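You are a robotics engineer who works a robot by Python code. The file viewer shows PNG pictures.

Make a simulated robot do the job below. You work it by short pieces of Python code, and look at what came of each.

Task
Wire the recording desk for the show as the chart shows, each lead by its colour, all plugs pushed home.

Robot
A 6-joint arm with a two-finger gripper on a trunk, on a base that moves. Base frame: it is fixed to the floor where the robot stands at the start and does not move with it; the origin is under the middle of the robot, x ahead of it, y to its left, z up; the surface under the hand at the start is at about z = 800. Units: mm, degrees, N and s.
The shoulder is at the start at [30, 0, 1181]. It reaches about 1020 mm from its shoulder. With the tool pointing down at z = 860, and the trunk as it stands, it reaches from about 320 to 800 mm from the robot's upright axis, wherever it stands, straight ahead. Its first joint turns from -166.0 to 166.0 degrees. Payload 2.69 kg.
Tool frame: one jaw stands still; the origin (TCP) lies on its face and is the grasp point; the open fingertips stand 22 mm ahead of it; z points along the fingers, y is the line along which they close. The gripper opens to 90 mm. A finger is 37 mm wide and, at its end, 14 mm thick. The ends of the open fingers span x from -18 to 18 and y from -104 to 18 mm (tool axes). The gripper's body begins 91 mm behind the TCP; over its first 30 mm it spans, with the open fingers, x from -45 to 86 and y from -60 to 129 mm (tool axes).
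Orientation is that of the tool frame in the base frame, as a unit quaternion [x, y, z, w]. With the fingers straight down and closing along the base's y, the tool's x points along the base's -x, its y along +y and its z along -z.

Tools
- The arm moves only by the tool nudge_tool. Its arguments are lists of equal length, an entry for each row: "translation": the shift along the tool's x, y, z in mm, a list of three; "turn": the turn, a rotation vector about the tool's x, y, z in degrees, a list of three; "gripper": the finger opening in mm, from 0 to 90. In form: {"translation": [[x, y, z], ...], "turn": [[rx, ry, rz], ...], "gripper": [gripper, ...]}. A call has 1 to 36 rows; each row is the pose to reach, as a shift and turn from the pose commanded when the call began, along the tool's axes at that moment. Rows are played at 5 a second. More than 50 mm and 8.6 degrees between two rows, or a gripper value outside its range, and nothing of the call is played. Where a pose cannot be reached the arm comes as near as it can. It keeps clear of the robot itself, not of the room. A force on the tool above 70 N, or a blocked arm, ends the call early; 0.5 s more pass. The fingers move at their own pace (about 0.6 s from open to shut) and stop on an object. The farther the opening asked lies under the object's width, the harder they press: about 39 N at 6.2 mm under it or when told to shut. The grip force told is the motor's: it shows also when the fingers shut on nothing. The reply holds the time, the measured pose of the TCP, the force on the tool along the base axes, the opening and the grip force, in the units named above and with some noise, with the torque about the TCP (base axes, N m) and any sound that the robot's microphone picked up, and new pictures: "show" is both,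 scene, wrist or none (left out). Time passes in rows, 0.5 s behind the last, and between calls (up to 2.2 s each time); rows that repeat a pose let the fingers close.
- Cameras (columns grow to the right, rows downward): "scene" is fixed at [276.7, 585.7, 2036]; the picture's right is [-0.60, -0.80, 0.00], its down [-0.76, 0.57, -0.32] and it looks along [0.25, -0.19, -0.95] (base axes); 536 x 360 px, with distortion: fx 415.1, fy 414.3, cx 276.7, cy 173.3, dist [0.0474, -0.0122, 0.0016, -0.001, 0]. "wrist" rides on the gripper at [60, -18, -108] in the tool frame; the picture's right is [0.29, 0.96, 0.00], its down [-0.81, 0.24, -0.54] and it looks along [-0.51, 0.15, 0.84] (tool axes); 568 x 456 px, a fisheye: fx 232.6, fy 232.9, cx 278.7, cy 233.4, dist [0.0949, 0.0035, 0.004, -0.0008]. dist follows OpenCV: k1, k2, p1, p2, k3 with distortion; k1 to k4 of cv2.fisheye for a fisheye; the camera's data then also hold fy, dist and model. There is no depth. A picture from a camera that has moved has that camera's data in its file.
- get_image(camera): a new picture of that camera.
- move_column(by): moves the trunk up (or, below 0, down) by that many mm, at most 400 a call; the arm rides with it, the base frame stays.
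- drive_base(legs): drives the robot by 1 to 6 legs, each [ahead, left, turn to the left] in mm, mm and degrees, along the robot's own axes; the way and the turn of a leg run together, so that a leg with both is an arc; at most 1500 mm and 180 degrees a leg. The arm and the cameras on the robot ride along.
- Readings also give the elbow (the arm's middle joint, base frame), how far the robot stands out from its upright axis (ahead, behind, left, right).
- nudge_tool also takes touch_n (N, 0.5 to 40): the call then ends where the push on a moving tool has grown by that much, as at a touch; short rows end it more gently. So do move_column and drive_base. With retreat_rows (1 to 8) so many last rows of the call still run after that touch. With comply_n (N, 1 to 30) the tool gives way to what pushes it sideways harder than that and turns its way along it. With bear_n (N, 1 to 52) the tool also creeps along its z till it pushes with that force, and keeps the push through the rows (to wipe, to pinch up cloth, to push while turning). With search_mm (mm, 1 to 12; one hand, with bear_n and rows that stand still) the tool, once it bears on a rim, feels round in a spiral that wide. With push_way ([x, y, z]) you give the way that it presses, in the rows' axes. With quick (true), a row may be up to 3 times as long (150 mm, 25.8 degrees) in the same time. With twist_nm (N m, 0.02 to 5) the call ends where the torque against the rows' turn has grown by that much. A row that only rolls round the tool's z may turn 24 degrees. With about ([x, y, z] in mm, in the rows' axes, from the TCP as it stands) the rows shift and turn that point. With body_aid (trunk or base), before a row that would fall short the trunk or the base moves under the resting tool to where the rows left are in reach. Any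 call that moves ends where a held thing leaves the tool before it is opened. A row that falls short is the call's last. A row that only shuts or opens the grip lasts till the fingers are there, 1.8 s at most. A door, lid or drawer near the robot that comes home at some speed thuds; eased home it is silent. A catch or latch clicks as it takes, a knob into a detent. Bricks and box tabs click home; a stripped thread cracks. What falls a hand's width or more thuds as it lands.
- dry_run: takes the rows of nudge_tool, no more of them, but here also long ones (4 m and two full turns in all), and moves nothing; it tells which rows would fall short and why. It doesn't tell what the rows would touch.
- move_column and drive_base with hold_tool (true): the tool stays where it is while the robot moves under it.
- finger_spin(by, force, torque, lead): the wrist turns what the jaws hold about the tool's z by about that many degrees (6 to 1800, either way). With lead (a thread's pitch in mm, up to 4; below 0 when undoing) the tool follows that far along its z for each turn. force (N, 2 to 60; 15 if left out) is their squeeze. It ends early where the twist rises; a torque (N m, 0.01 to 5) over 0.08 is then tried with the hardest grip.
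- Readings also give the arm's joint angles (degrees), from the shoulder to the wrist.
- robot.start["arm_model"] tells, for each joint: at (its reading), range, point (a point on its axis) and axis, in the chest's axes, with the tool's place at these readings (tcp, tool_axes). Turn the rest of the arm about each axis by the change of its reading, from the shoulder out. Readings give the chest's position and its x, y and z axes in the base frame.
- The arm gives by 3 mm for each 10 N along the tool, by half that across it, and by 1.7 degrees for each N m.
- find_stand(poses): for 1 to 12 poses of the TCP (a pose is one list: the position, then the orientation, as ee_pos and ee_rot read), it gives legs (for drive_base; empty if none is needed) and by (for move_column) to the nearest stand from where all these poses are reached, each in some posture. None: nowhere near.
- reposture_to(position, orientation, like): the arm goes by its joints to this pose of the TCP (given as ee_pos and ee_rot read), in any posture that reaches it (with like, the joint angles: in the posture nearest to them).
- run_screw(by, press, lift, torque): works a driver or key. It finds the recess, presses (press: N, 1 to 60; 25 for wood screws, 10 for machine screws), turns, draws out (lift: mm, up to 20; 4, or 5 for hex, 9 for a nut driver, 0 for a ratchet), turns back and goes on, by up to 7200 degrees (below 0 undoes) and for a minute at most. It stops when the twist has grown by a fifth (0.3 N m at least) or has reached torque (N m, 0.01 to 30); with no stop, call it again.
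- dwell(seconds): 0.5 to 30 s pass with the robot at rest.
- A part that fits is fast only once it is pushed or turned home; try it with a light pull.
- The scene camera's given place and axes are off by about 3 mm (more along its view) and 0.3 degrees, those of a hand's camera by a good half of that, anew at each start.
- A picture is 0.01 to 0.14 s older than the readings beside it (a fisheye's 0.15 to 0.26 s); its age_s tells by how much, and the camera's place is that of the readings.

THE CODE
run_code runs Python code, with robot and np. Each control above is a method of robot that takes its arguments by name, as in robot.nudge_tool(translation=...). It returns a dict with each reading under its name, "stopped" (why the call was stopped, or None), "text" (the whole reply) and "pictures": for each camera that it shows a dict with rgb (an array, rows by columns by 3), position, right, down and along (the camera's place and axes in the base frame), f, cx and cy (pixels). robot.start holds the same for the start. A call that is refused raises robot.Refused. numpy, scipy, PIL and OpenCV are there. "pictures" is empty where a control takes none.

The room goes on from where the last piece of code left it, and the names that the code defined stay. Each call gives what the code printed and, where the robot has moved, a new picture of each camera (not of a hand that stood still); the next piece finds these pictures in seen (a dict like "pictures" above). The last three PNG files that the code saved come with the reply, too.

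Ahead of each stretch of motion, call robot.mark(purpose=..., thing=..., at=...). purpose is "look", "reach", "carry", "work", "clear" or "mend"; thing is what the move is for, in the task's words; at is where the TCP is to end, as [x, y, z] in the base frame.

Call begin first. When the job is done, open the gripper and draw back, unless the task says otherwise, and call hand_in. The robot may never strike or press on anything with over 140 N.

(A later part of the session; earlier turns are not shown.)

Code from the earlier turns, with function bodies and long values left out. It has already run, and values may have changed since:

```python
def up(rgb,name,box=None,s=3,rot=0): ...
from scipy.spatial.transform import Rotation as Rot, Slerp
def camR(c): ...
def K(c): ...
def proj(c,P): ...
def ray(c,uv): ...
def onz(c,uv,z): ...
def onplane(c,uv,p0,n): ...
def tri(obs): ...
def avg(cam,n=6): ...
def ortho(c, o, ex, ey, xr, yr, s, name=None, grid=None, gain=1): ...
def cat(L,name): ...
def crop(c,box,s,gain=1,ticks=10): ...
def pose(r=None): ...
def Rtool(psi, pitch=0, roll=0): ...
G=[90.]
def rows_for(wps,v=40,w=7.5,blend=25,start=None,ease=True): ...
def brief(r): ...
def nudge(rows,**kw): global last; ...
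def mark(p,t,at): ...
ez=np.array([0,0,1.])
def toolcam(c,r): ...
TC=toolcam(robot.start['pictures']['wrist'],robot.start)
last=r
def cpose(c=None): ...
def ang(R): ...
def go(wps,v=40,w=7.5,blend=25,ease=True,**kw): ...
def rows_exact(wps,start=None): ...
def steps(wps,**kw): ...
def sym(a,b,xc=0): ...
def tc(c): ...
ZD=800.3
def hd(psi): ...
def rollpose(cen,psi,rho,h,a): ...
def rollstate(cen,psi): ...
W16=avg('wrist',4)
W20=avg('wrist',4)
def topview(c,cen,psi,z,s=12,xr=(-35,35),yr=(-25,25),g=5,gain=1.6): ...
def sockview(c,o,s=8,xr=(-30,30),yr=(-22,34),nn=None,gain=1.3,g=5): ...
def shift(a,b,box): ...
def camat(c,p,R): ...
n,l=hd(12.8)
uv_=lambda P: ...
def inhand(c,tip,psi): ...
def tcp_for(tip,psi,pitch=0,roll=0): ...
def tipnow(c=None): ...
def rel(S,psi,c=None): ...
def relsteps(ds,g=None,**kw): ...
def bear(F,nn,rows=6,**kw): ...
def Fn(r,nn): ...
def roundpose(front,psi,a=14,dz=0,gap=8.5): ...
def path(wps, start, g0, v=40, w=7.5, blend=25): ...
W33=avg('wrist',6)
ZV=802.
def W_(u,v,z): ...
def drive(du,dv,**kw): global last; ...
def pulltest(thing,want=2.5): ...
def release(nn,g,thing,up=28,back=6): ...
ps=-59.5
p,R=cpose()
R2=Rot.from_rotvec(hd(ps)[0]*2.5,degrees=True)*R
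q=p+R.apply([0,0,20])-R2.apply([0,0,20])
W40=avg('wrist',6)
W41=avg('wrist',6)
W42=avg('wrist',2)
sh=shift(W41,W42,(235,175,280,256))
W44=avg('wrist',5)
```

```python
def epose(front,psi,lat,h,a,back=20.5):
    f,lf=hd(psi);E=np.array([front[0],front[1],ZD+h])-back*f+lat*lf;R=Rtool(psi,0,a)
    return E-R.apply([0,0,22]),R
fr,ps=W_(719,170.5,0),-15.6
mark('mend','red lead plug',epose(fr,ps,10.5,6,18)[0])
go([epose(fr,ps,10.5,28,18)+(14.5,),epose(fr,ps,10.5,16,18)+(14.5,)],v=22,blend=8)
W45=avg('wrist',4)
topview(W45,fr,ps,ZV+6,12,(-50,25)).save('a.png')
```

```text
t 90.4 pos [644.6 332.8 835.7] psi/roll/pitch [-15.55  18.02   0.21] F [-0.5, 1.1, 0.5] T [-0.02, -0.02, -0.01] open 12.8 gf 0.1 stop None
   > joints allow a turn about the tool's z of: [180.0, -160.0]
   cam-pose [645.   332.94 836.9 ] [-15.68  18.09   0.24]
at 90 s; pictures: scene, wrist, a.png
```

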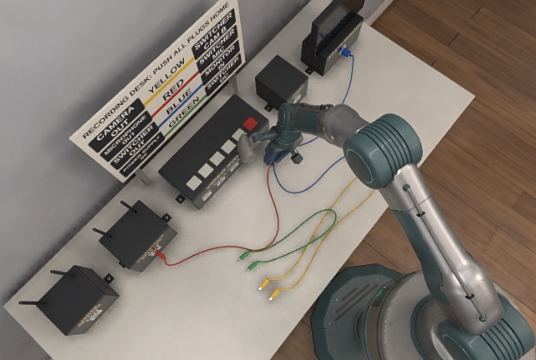

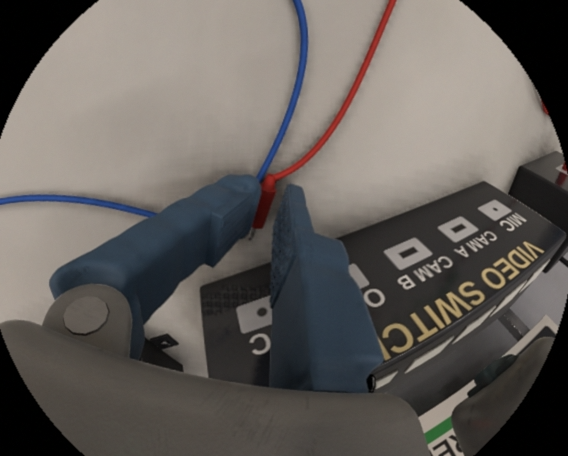

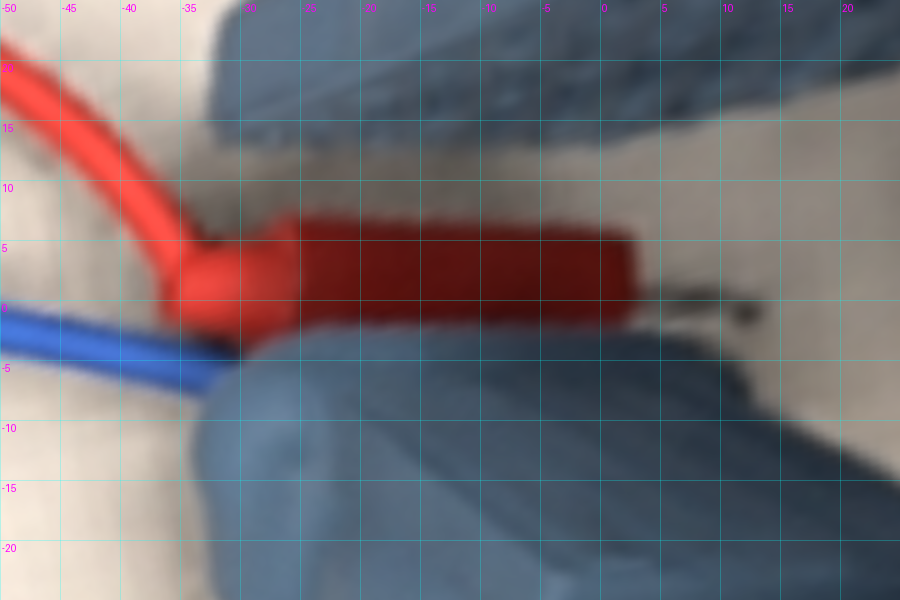

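```python
wp=[epose(fr,ps,*a)+(14.5,) for a in((10,9,18),(10,5,18),(14,5,18),(22,5,18),(30,5,19),(37,5,21),(35,4,23.5),(35,2.5,24),(35,1,24),(35,-0.5,24),(35,-2,24))]
mark('mend','red lead plug',wp[-3][0])
steps(wp,touch_n=4)
W46=avg('wrist',4)
f,lf=hd(ps)
topview(W46,fr+lf*25,ps,ZV+6,12,(-60,25),(-40,25)).save('a.png')
p,R=cpose();print('E height',(p+R.apply([0,0,22]))[2]-ZD)
```

```text
t 92.2 pos [646.8 344.8 825.5] psi/roll/pitch [-15.31  17.82  -0.43] F [0.3, 0.3, 0.2] T [-0.02, -0.01, 0.02] open 12.8 gf 0.0 stop stopped in row 5: the force on the tool changed by as much as was asked; the commanded pose now lies on the row's line, as far along as the tool got
   > joints allow a turn about the tool's z of: [180.0, -160.0]
   > stopped in row 5: the force on the tool changed by as much as was asked; the commanded pose now lies on the row's line, as far along as the tool got
   cam-pose [645.49 345.8  826.82] [-15.41  18.02  -0.18]
E height 5.60167342155421
at 92 s; pictures: scene, wrist, a.png
```

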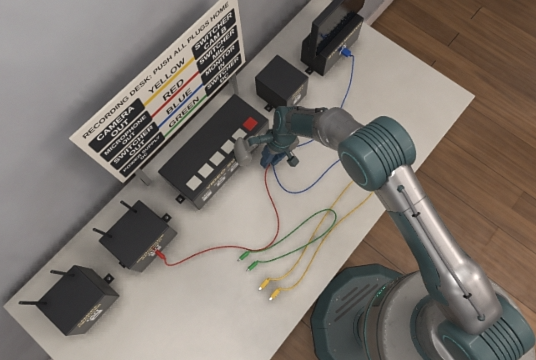

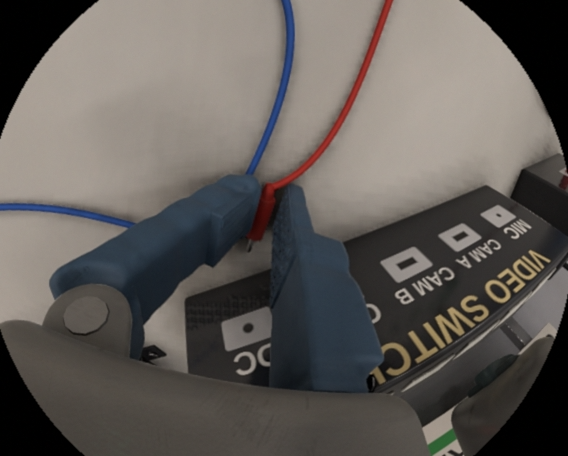

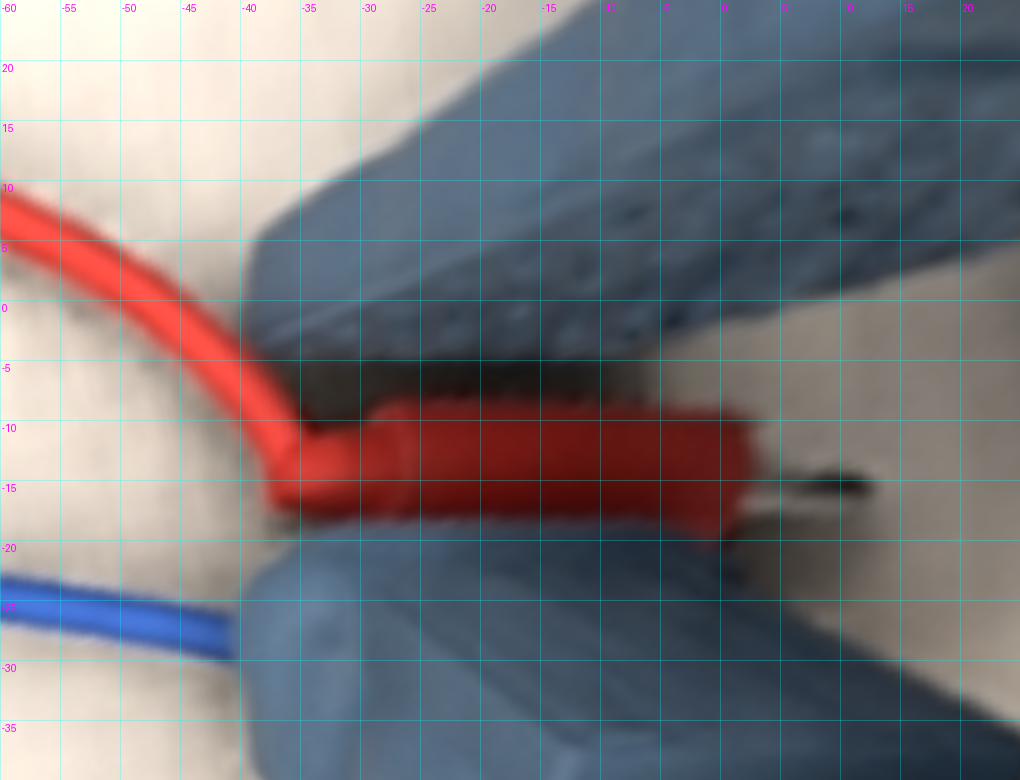

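```python
wp=[epose(fr,ps,*a)+(14.5,) for a in((25,5,18),(29,4.5,18.5),(33,4,19.5),(38,3.7,21),(36,3.3,23.5))]
steps(wp,touch_n=8)
if not last['stopped']:
    steps([epose(fr,ps,36,h,24)+(14.5,) for h in(2,0.8,-0.4,-1.6,-2.8)],touch_n=4)
W46=avg('wrist',4)
topview(W46,fr+lf*25,ps,ZV+6,12,(-60,25),(-40,25)).save('a.png')
p,R=cpose();print('E height',(p+R.apply([0,0,22]))[2]-ZD)
```

```text
t 94.0 pos [653.3 356.6 827. ] psi/roll/pitch [-15.3   22.12   0.17] F [0.3, 0.5, -0.9] T [0.02, -0.02, 0.0] open 15.6 gf 0.0 stop stopped in row 5: the force on the tool changed by as much as was asked; the commanded pose now lies on the row's line, as far along as the tool got
   > joints allow a turn about the tool's z of: [190.0, -150.0]
   > stopped in row 5: the force on the tool changed by as much as was asked; the commanded pose now lies on the row's line, as far along as the tool got
   cam-pose [652.78 357.62 825.58] [-15.55  22.26   0.06]
E height 4.9156441680290754
at 94 s; pictures: scene, wrist, a.png
```

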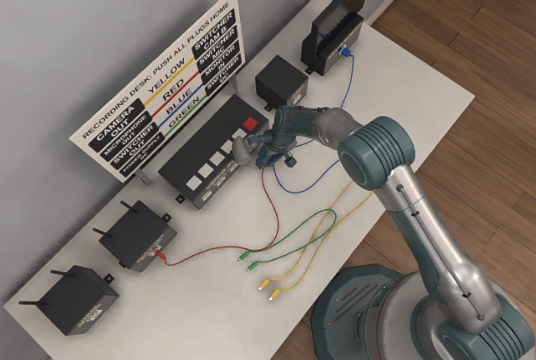

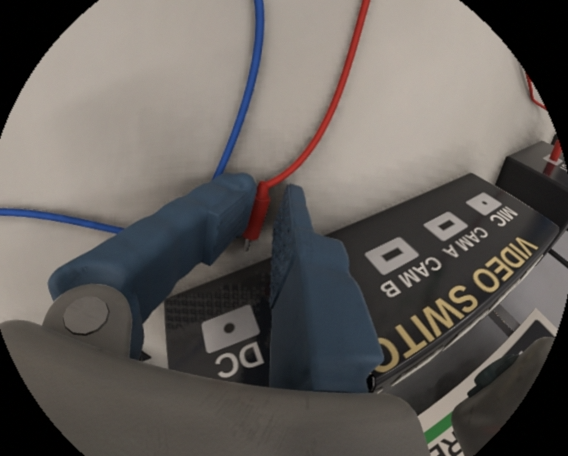

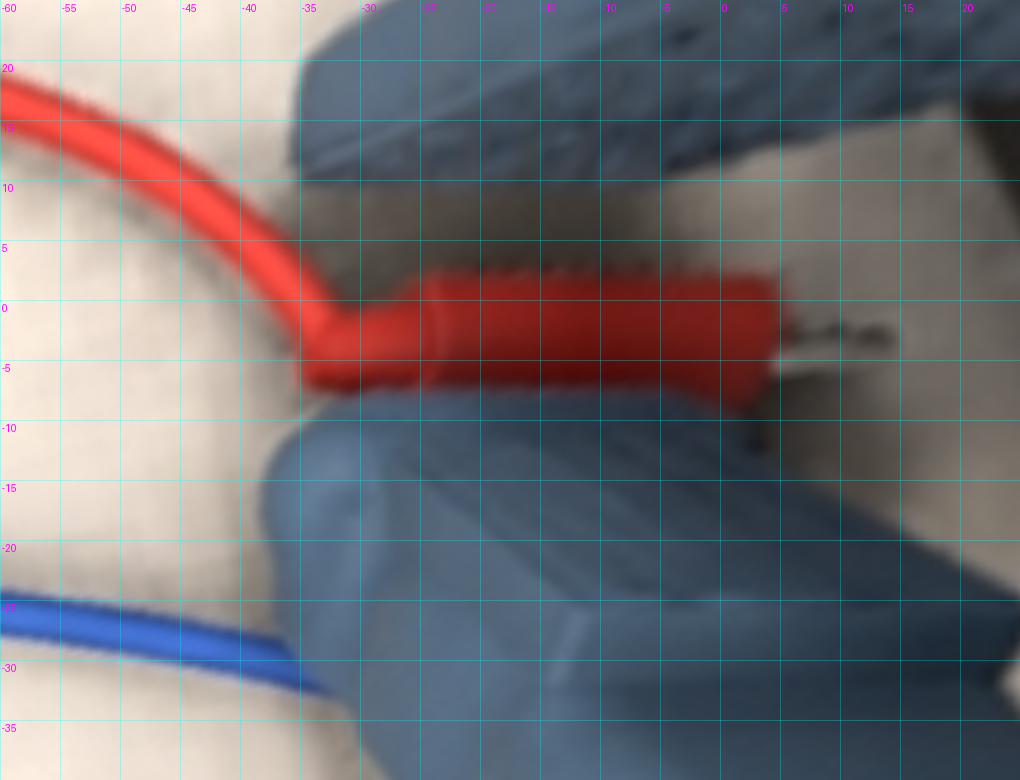

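```python
p,R=cpose()
mark('mend','red lead plug',p-lf*3-ez*4)
steps([(p-lf*1.5+f*1,None,11),(p-lf*3+f*1.5-ez*1,None,10)]+[(p-lf*3+f*1.5-ez*d,None,10) for d in(2.2,3.4,4.6,5.8,7,8)],touch_n=7)
p,R=cpose();print('E height',(p+R.apply([0,0,22]))[2]-ZD)
W47=avg('wrist',3)
steps([(p-ez*1.2,None,10),(p-ez*1.8,None,2)])
p,R=cpose();print('E height',(p+R.apply([0,0,22]))[2]-ZD)
W48=avg('wrist',4)
cat([crop(W,(220,170,300,270),7,1.8,20) for W in(W33,W47,W48)],'a.png')
```

```text
t 95.8 pos [653.7 352.9 820.9] psi/roll/pitch [-15.33  22.1    0.05] F [-0.7, -0.5, 6.2] T [0.01, 0.03, 0.0] open 10.6 gf 0.1 stop None
   > joints allow a turn about the tool's z of: [190.0, -150.0]
   cam-pose [653.28 353.03 821.17] [-15.54  22.18   0.03]
E height 0.49419317236493043
t 96.5 pos [653.7 352.9 820.9] psi/roll/pitch [-15.35  22.24   0.03] F [-1.7, -0.2, 8.2] T [0.06, -0.02, 0.01] open 8.1 gf 27.5 stop None
   > joints allow a turn about the tool's z of: [190.0, -150.0]
   cam-pose [653.21 352.94 821.18] [-15.55  22.31   0.01]
E height 0.5218263551541895
at 97 s; pictures: scene, wrist, a.png
```

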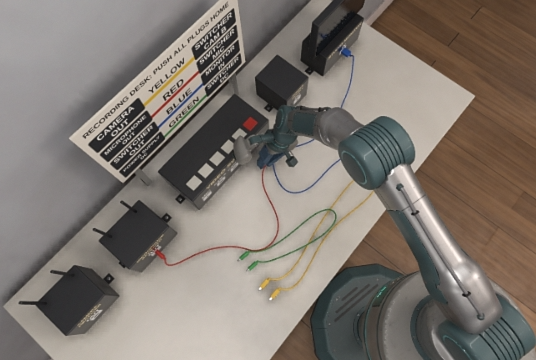

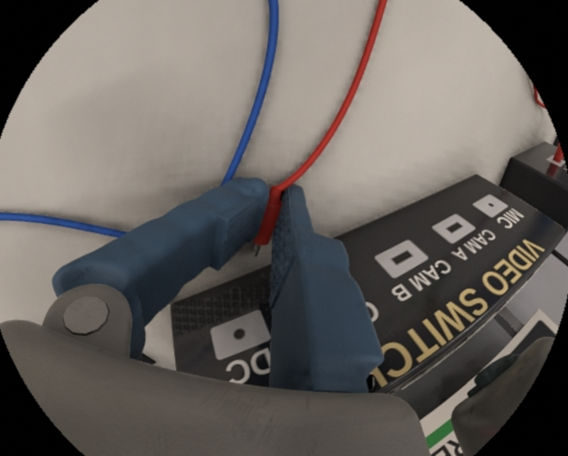

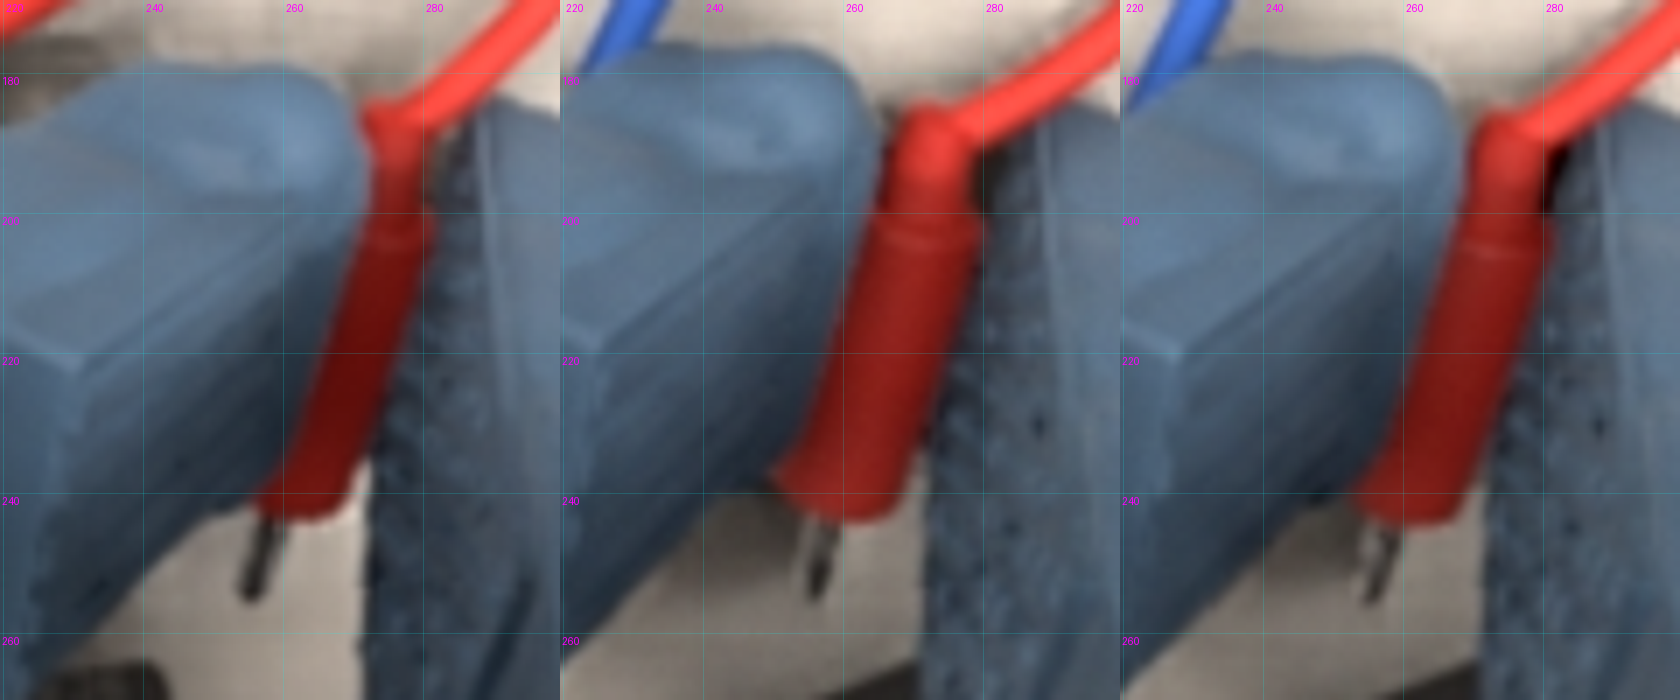

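```python
tipT=onz(TC,(254.8,255.8),12.3);RP=Rtool(0,0,7).inv()
SK=W_(763.5,392.5,845.5)
pre=tcp_for(SK-n*20,12.8)
p,R=cpose()
wp=[(p+ez*25-n*6+l*8,None,None),tcp_for(W_(735,340,846),12.8)+(None,),pre+(None,)]
mark('carry','red lead plug to SWITCHER MIC',pre[0])
go(wp,v=26,blend=15)
W49=avg('wrist',5)
cat([crop(W49,(200,160,320,320),6,1.6,20),sockview(W49,SK,12,(-30,30),(-45,35))],'a.png');print(rel(SK,12.8))
```

```text
t 99.5 pos [603.5 544.  851.7] psi/roll/pitch [13.1   6.37 -0.19] F [-0.8, 0.4, 0.0] T [-0.01, -0.03, -0.04] open 8.1 gf 27.3 stop None
   > joints allow a turn about the tool's z of: [170.0, -170.0]
   cam-pose [603.54 546.24 853.71] [12.88  6.61 -0.17]
[-19.72   1.7   -4.83]
at 100 s; pictures: scene, wrist, a.png
```

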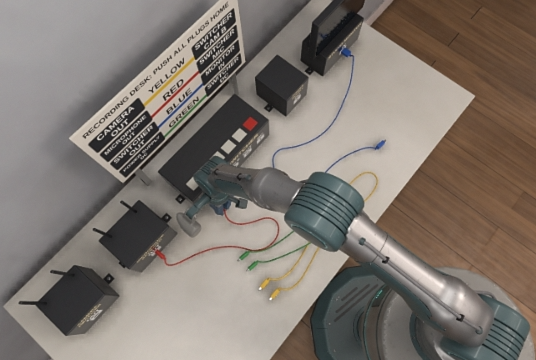

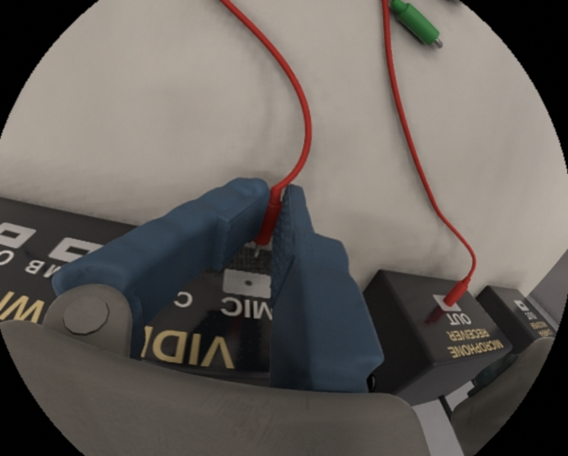

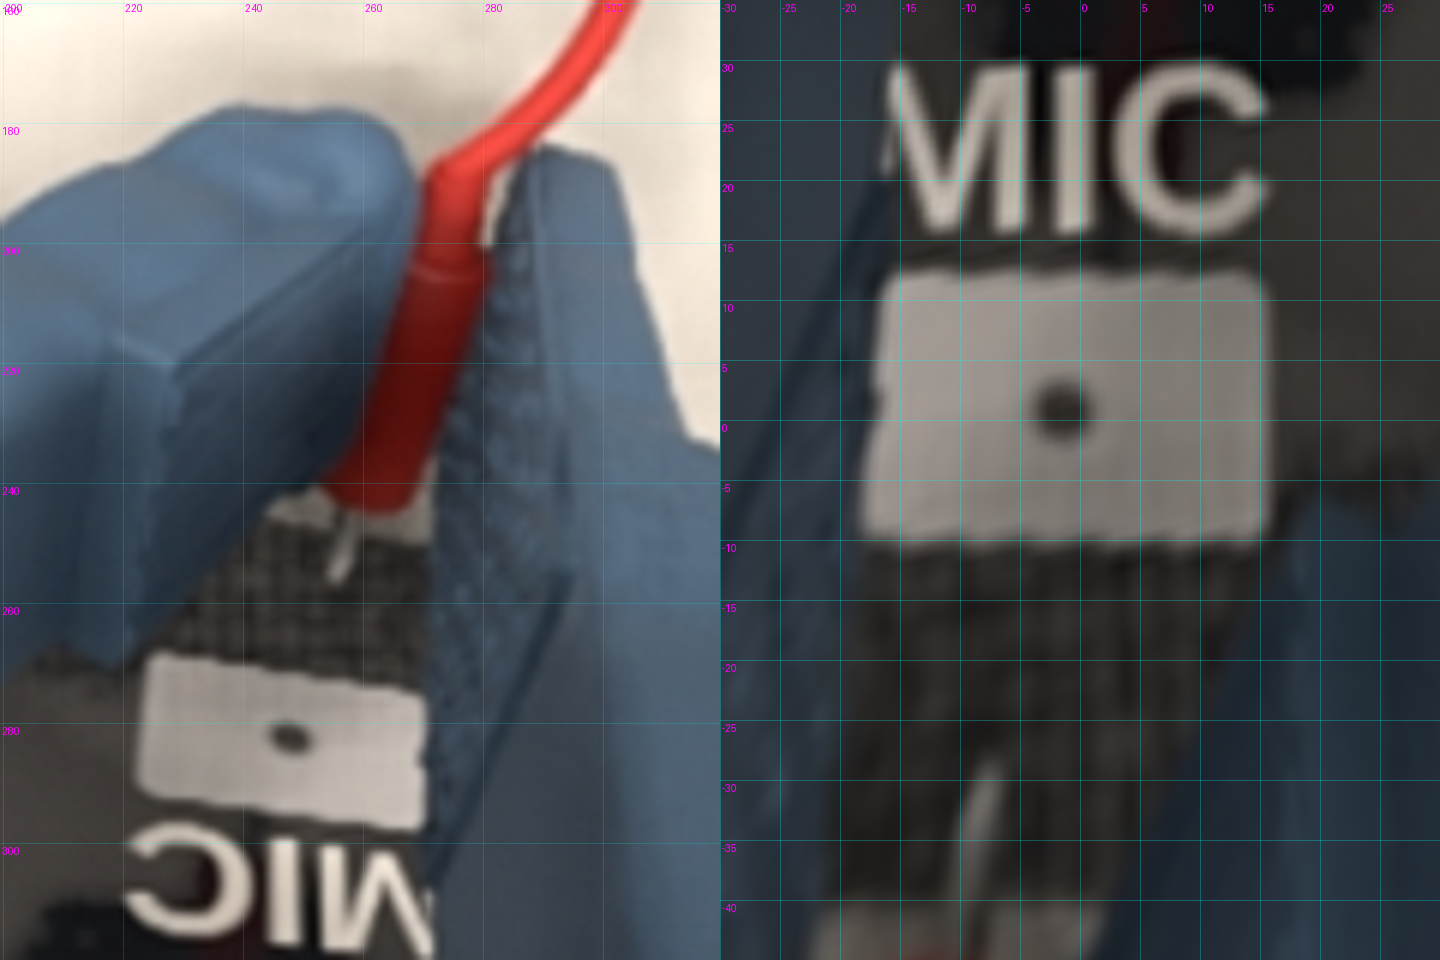

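```python
S=SK-n*0.5+l*1.3+ez*1.3
def enter(S,thing,ds=(-14,-8,-4,-2,0,2,4,6,8),touch=4):
    wp=[tcp_for(S+n*d,12.8)+(None,) for d in ds]
    mark('work',thing,wp[-1][0])
    steps(wp,touch_n=touch);e=rel(S,12.8);print('rel',e)
    W=avg('wrist',5)
    cat([crop(W,(220,190,300,290),8,1.8,20),sockview(W,S,12,(-30,30),(-35,30),gain=1.8)],'a.png');return e,W
e,W50=enter(S,'red lead plug into SWITCHER MIC')
```

```text
t 101.9 pos [623.1 550.2 858.1] psi/roll/pitch [13.24  6.67  0.2 ] F [-1.7, 2.6, -0.9] T [0.01, 0.03, 0.09] open 8.1 gf 27.6 stop stopped in row 9: the force on the tool changed by as much as was asked; the commanded pose now lies on the row's line, as far along as the tool got
   > joints allow a turn about the tool's z of: [170.0, -170.0]
   > stopped in row 9: the force on the tool changed by as much as was asked; the commanded pose now lies on the row's line, as far along as the tool got
   cam-pose [622.82 550.35 858.71] [13.08  7.03  0.1 ]
rel [ 0.57  0.33 -1.  ]
at 102 s; pictures: scene, wrist, a.png
```

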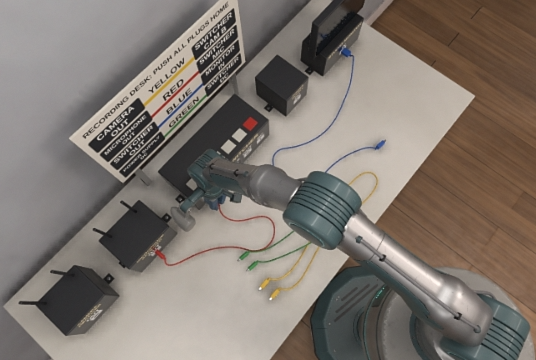

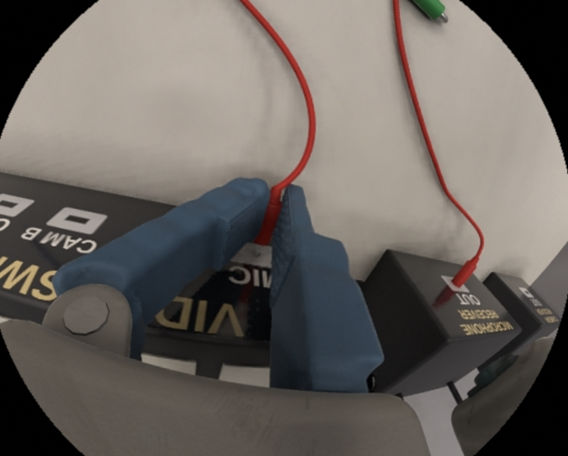

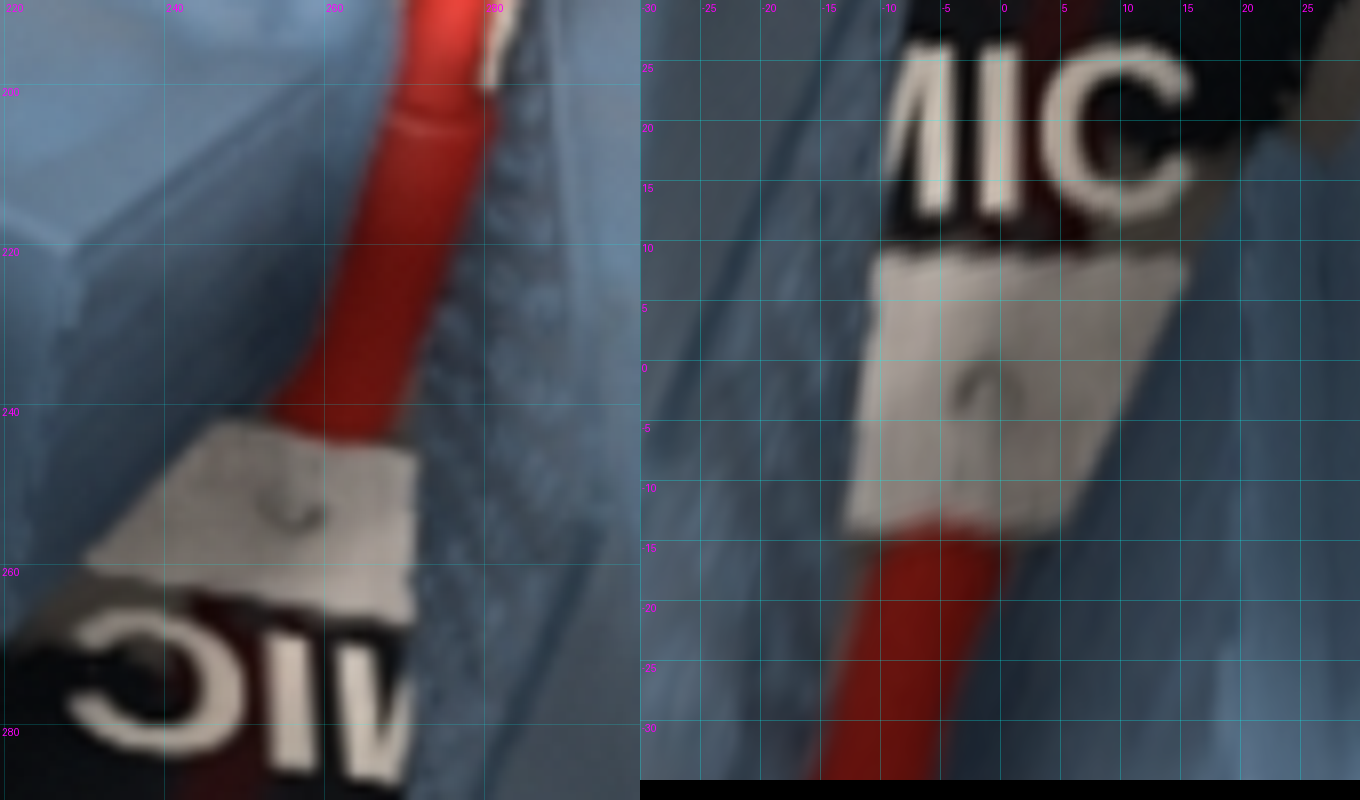

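```python
def bear(F,nn,rows=6,side=None,**kw):
    p,R=cpose();w=[float(x) for x in R.inv().apply(nn)]
    s=[0,0,0] if side is None else [float(x) for x in R.inv().apply(side)]
    r=nudge(dict(translation=[s]*rows,turn=[[0,0,0]]*rows,gripper=[G[0]]*rows),bear_n=F,push_way=w,**kw)
    p,R=cpose();print('   cam-pose',p,ang(R));return r
mark('work','red lead plug into SWITCHER MIC',cpose()[0]+n*12)
r=bear(20,n,8,side=l*0.9);print(rel(S,12.8))
W51=avg('wrist',5)
cat([crop(W51,(220,190,300,290),8,1.8,20),sockview(W51,S,12,(-30,30),(-35,30),gain=1.8)],'a.png')
if 'snap' in r['text']: pulltest('red lead plug')
S3=avg('scene',4)
ortho(S3,[0,0,805],-l,n,(-950,450),(320,920),1.2,'b.png',50)
```

```text
t 103.7 pos [635.1 554.2 859.2] psi/roll/pitch [12.73  7.1  -0.59] F [-18.5, -0.1, 2.6] T [0.01, 0.11, 0.02] open 8.1 gf 26.8 stop None
   > mean force: [-10.0, 0.6, 1.03]
   > joints allow a turn about the tool's z of: [170.0, -170.0]
   > heard: snap
   cam-pose [636.08 554.99 860.05] [12.64  7.21 -0.54]
[14.36  1.74 -0.06]
t 104.6 pos [635.  554.1 859. ] psi/roll/pitch [12.88  7.05 -0.13] F [-4.4, 3.1, 0.0] T [0.03, 0.03, 0.06] open 8.1 gf 26.8 stop None
   > mean force: [-4.66, 2.36, 0.34]
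   > joints allow a turn about the tool's z of: [170.0, -170.0]
   cam-pose [637.21 554.05 859.54] [12.75  7.34 -0.03]
t 105.3 pos [635.  554.1 858.9] psi/roll/pitch [13.    7.14  0.12] F [1.7, 4.2, -2.8] T [0.03, 0.04, 0.15] open 8.1 gf 26.6 stop None
   > mean force: [1.15, 4.07, -1.96]
   > joints allow a turn about the tool's z of: [170.0, -170.0]
   cam-pose [635.33 553.79 859.02] [12.82  7.29  0.17]
pull 2.0231241427626294 k 2.5 label shift px [-0.02  0.36]
at 105 s; pictures: scene, wrist, a.png, b.png
```

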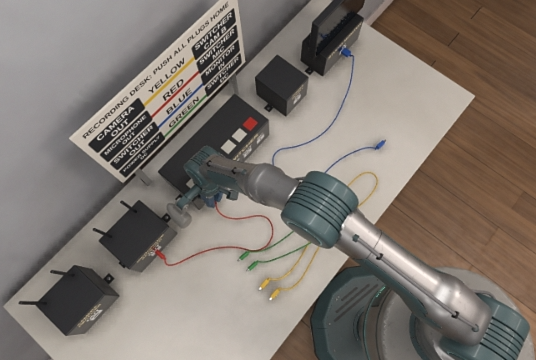

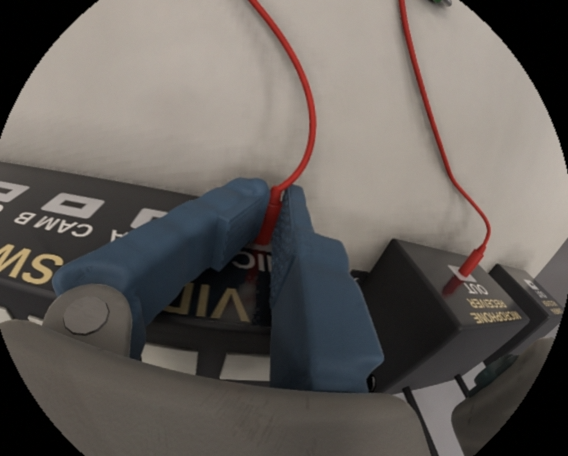

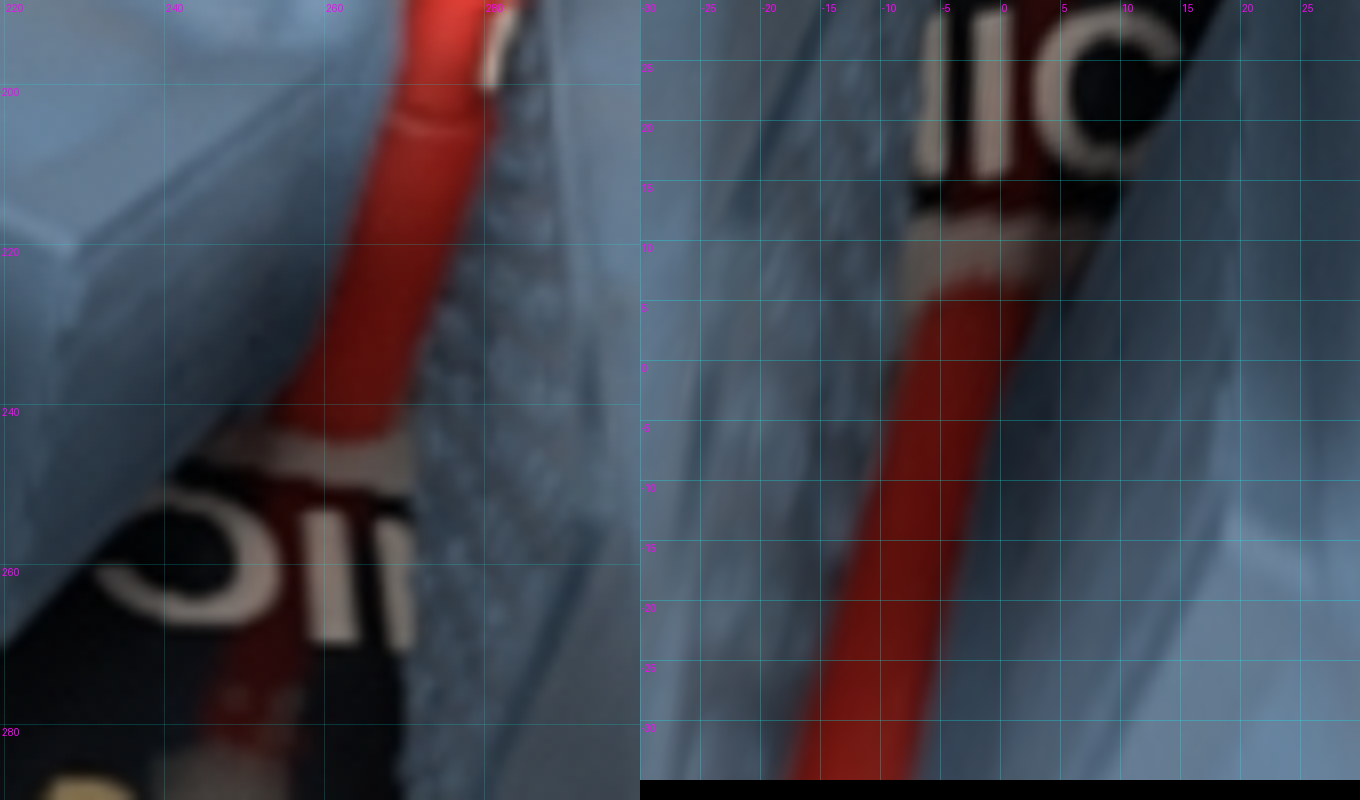

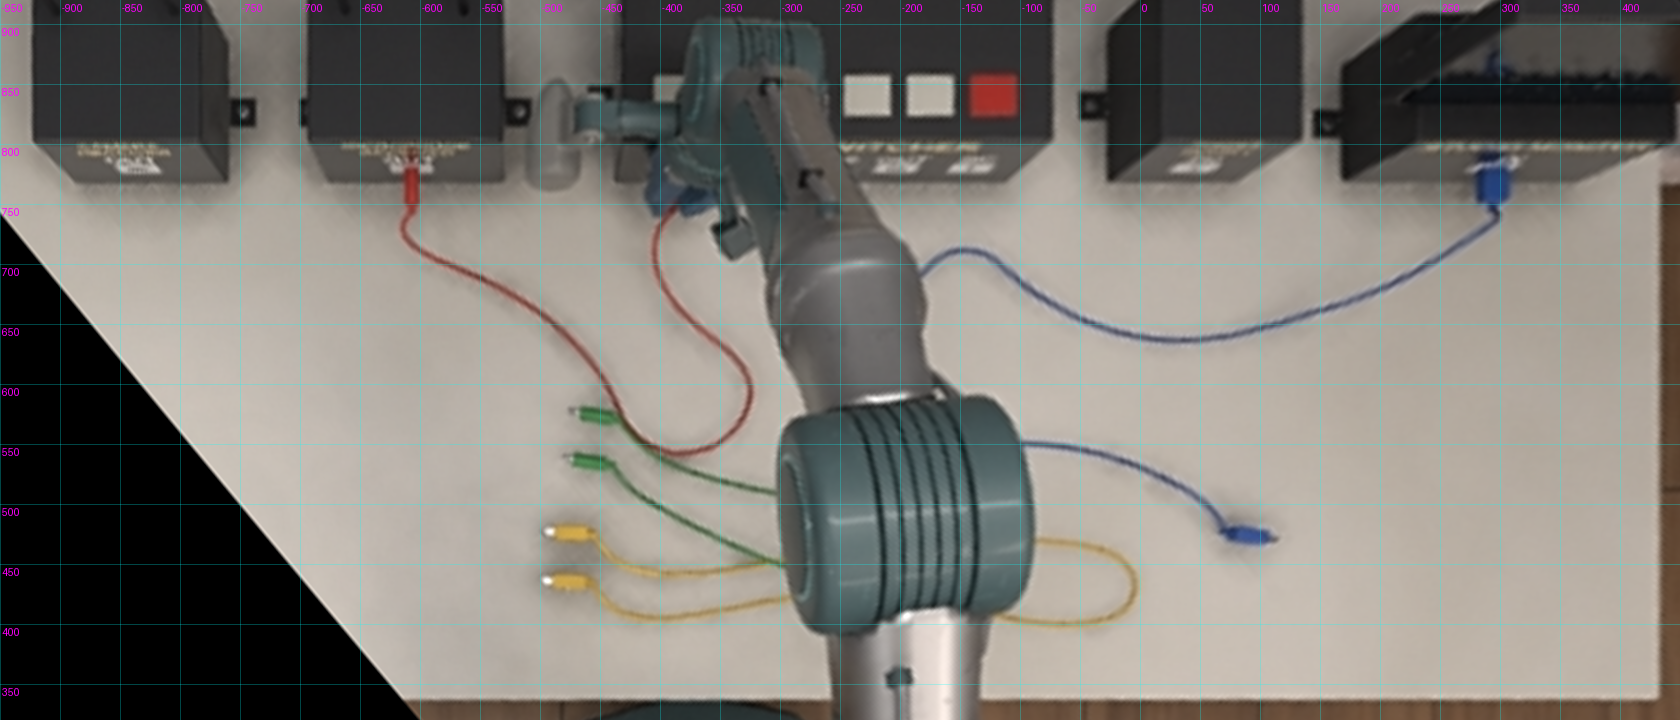

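```python
steps(release(n,18,'red lead plug'))
W52=avg('wrist',3)
cen,psi=W_(468,-88,0),-84
t=rollpose(cen,psi,12,46,10)
mark('reach','blue lead plug',t[0])
go([(W_(670,330,900),None,None),(t[0]+ez*22+l*40+n*15,t[1],None),t+(None,)],v=42,blend=30)
W53=avg('wrist',5)
cat([crop(W52,(200,160,320,300),5,1.6,20),topview(W53,cen,psi,ZV+20,12,(-45,30),(-25,25))],'a.png')
```

```text
t 106.8 pos [626.7 554.7 884.9] psi/roll/pitch [12.89  7.14  0.11] F [0.5, -0.6, 0.3] T [0.02, 0.0, 0.0] open 17.8 gf 0.0 stop None
   > joints allow a turn about the tool's z of: [170.0, -170.0]
   cam-pose [627.21 554.93 887.29] [12.78  7.21  0.18]
t 111.8 pos [488.1  26.2 850.1] psi/roll/pitch [-83.91 -10.     0.2 ] F [0.1, -0.3, 0.4] T [-0.01, 0.01, -0.01] open 17.8 gf 0.1 stop None
   > joints allow a turn about the tool's z of: [100.0, -230.0]
   cam-pose [487.9   25.47 850.87] [-83.92  -9.76   0.41]
at 112 s; pictures: scene, wrist, a.png
```

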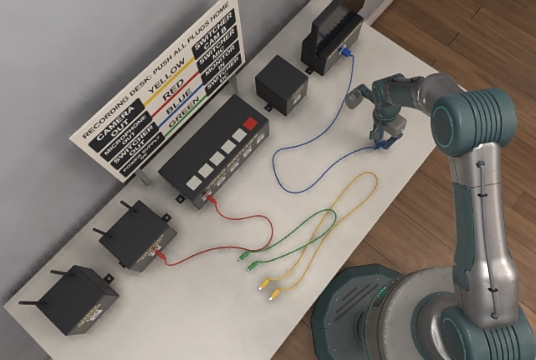

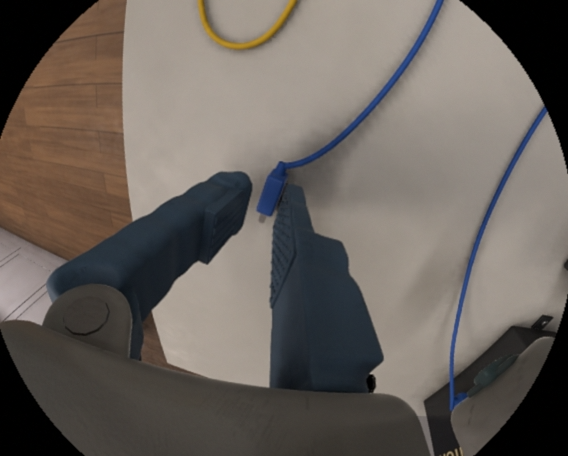

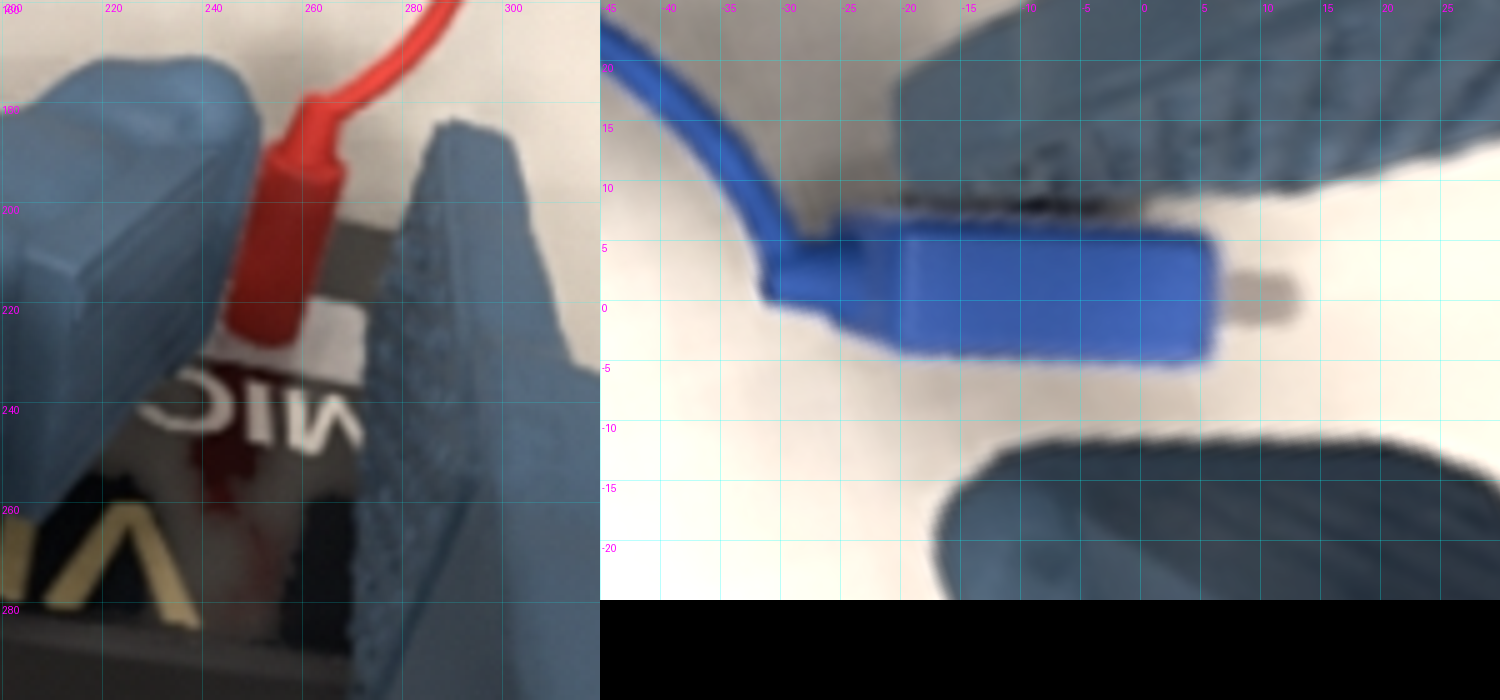

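```python
f,lf=hd(psi);cen=cen-6.6*f+0.6*lf;psi=-86.5
def touchtop(cen,psi,thing,rho=-1):
    wp=[rollpose(cen,psi,*a)+(18,) for a in((6,40,14),(rho+1,34,17),(rho,31.5,18),(rho,30,18),(rho,28.8,18),(rho,27.6,18),(rho,26.4,18),(rho,25.2,18),(rho,24,18))]
    mark('reach',thing+' (to roll it flat)',wp[4][0])
    steps(wp,touch_n=3);s=rollstate(cen,psi)
    W=avg('wrist',4);cat([crop(X,(215,150,305,250),7,2,10) for X in(W16,W)],'a.png');return s,W
s,W54=touchtop(cen,psi,'blue lead plug')
```

```text
t 114.3 pos [499.1  32.  827.5] psi/roll/pitch [-86.63 -18.24  -0.05] F [-0.1, 0.1, 1.9] T [-0.01, 0.06, -0.04] open 17.8 gf 0.0 stop stopped in row 7: the force on the tool changed by as much as was asked; the commanded pose now lies on the row's line, as far along as the tool got
   > joints allow a turn about the tool's z of: [100.0, -240.0]
   > stopped in row 7: the force on the tool changed by as much as was asked; the commanded pose now lies on the row's line, as far along as the tool got
   cam-pose [500.43  31.61 828.46] [-86.74 -18.1   -0.  ]
   nose rho,h,along [-1.92 29.1   0.79] fixed tip h 4.137973286835745
at 114 s; pictures: scene, wrist, a.png
```

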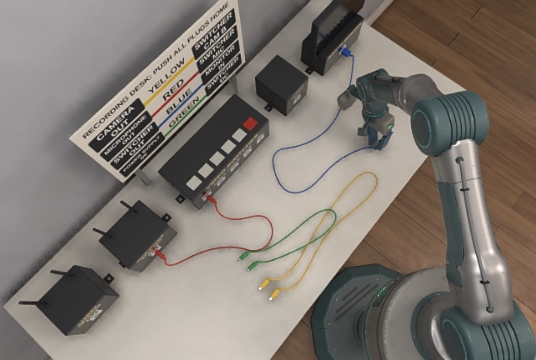

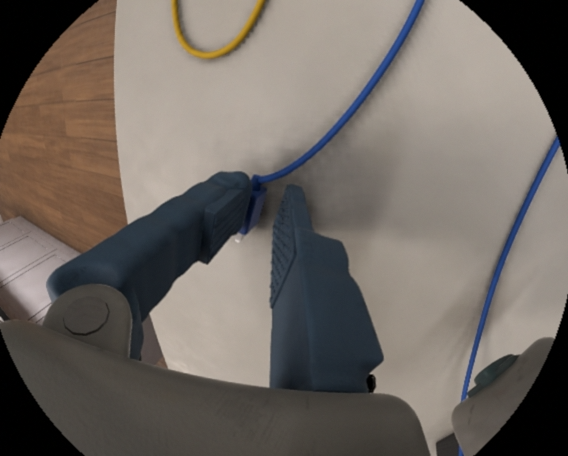

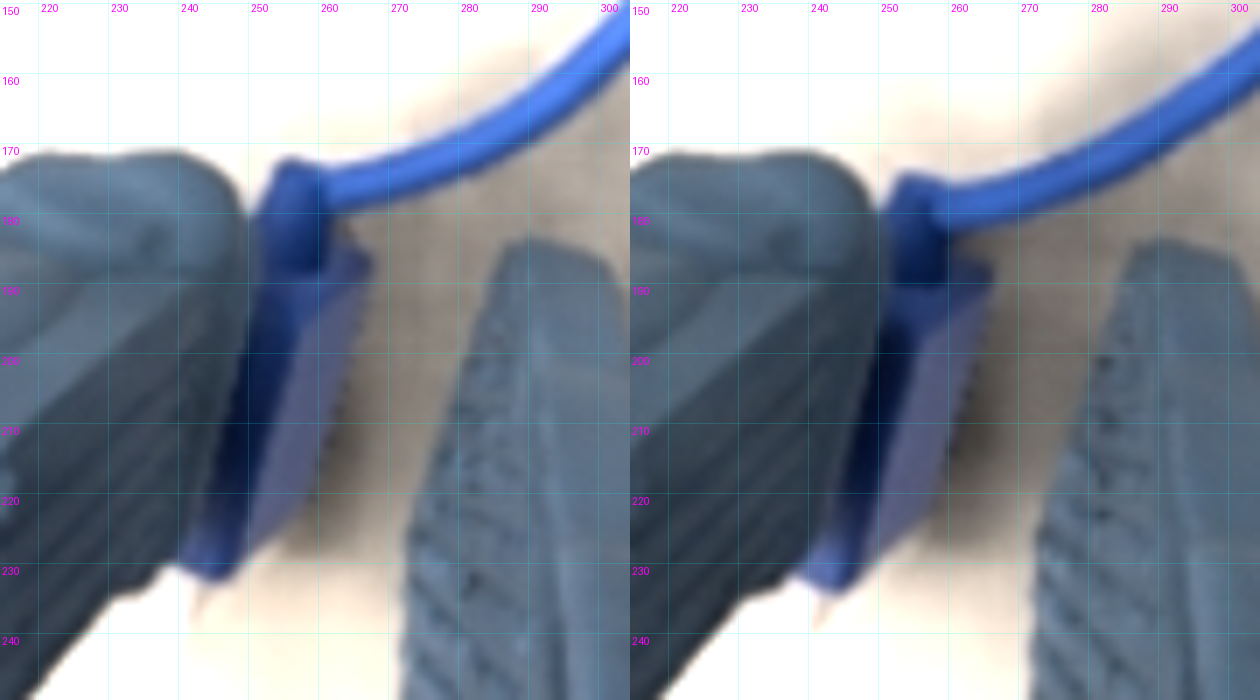

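```python
ROLL=[(0,27.5,18),(3.5,27.2,18),(7,26.6,17.5),(10.5,25.8,16.3),(14,24.5,14.3),(16.3,23.2,12.8),(18.1,21.6,10.5),(19.3,19.9,8),(20,18.2,5.5),(21.6,16.2,3.1),(22.8,14.2,0.6),(23.5,12.3,-1.7),(24,10.3,-4.2),(24.4,8.2,-6.3),(24.4,6.5,-8),(24.4,6.5,-8)]
def roll(psi,thing,seq=ROLL):
    st=rollpose((0,0),psi,-0.13,28.7,18)
    wp=[rollpose((0,0),psi,*a)+(18,) for a in seq]
    mark('work',thing+' (roll it flat)',cpose()[0]+wp[-1][0]-st[0])
    nudge(rows_exact(wp,start=st),touch_n=35)
    W=avg('wrist',5);p,R=cpose(W);print(p,ang(R))
    c=p+R.apply([-6,-11,10]);cat([crop(W20,(215,160,305,260),6,1.6,10),crop(W,(215,160,305,260),6,1.6,10),topview(W,c,ang(R)[0],ZV+11,10)],'a.png');return W
W55=roll(psi,'blue lead plug')
```

```text
t 117.6 pos [471.6  30.9 823.6] psi/roll/pitch [-86.58   7.54   0.14] F [-0.5, -0.2, 11.9] T [0.05, 0.21, 0.02] open 19.4 gf 11.0 stop None
   > joints allow a turn about the tool's z of: [130.0, -210.0]
[472.    31.79 824.21] [-86.64   7.66   0.24]
at 118 s; pictures: scene, wrist, a.png
```

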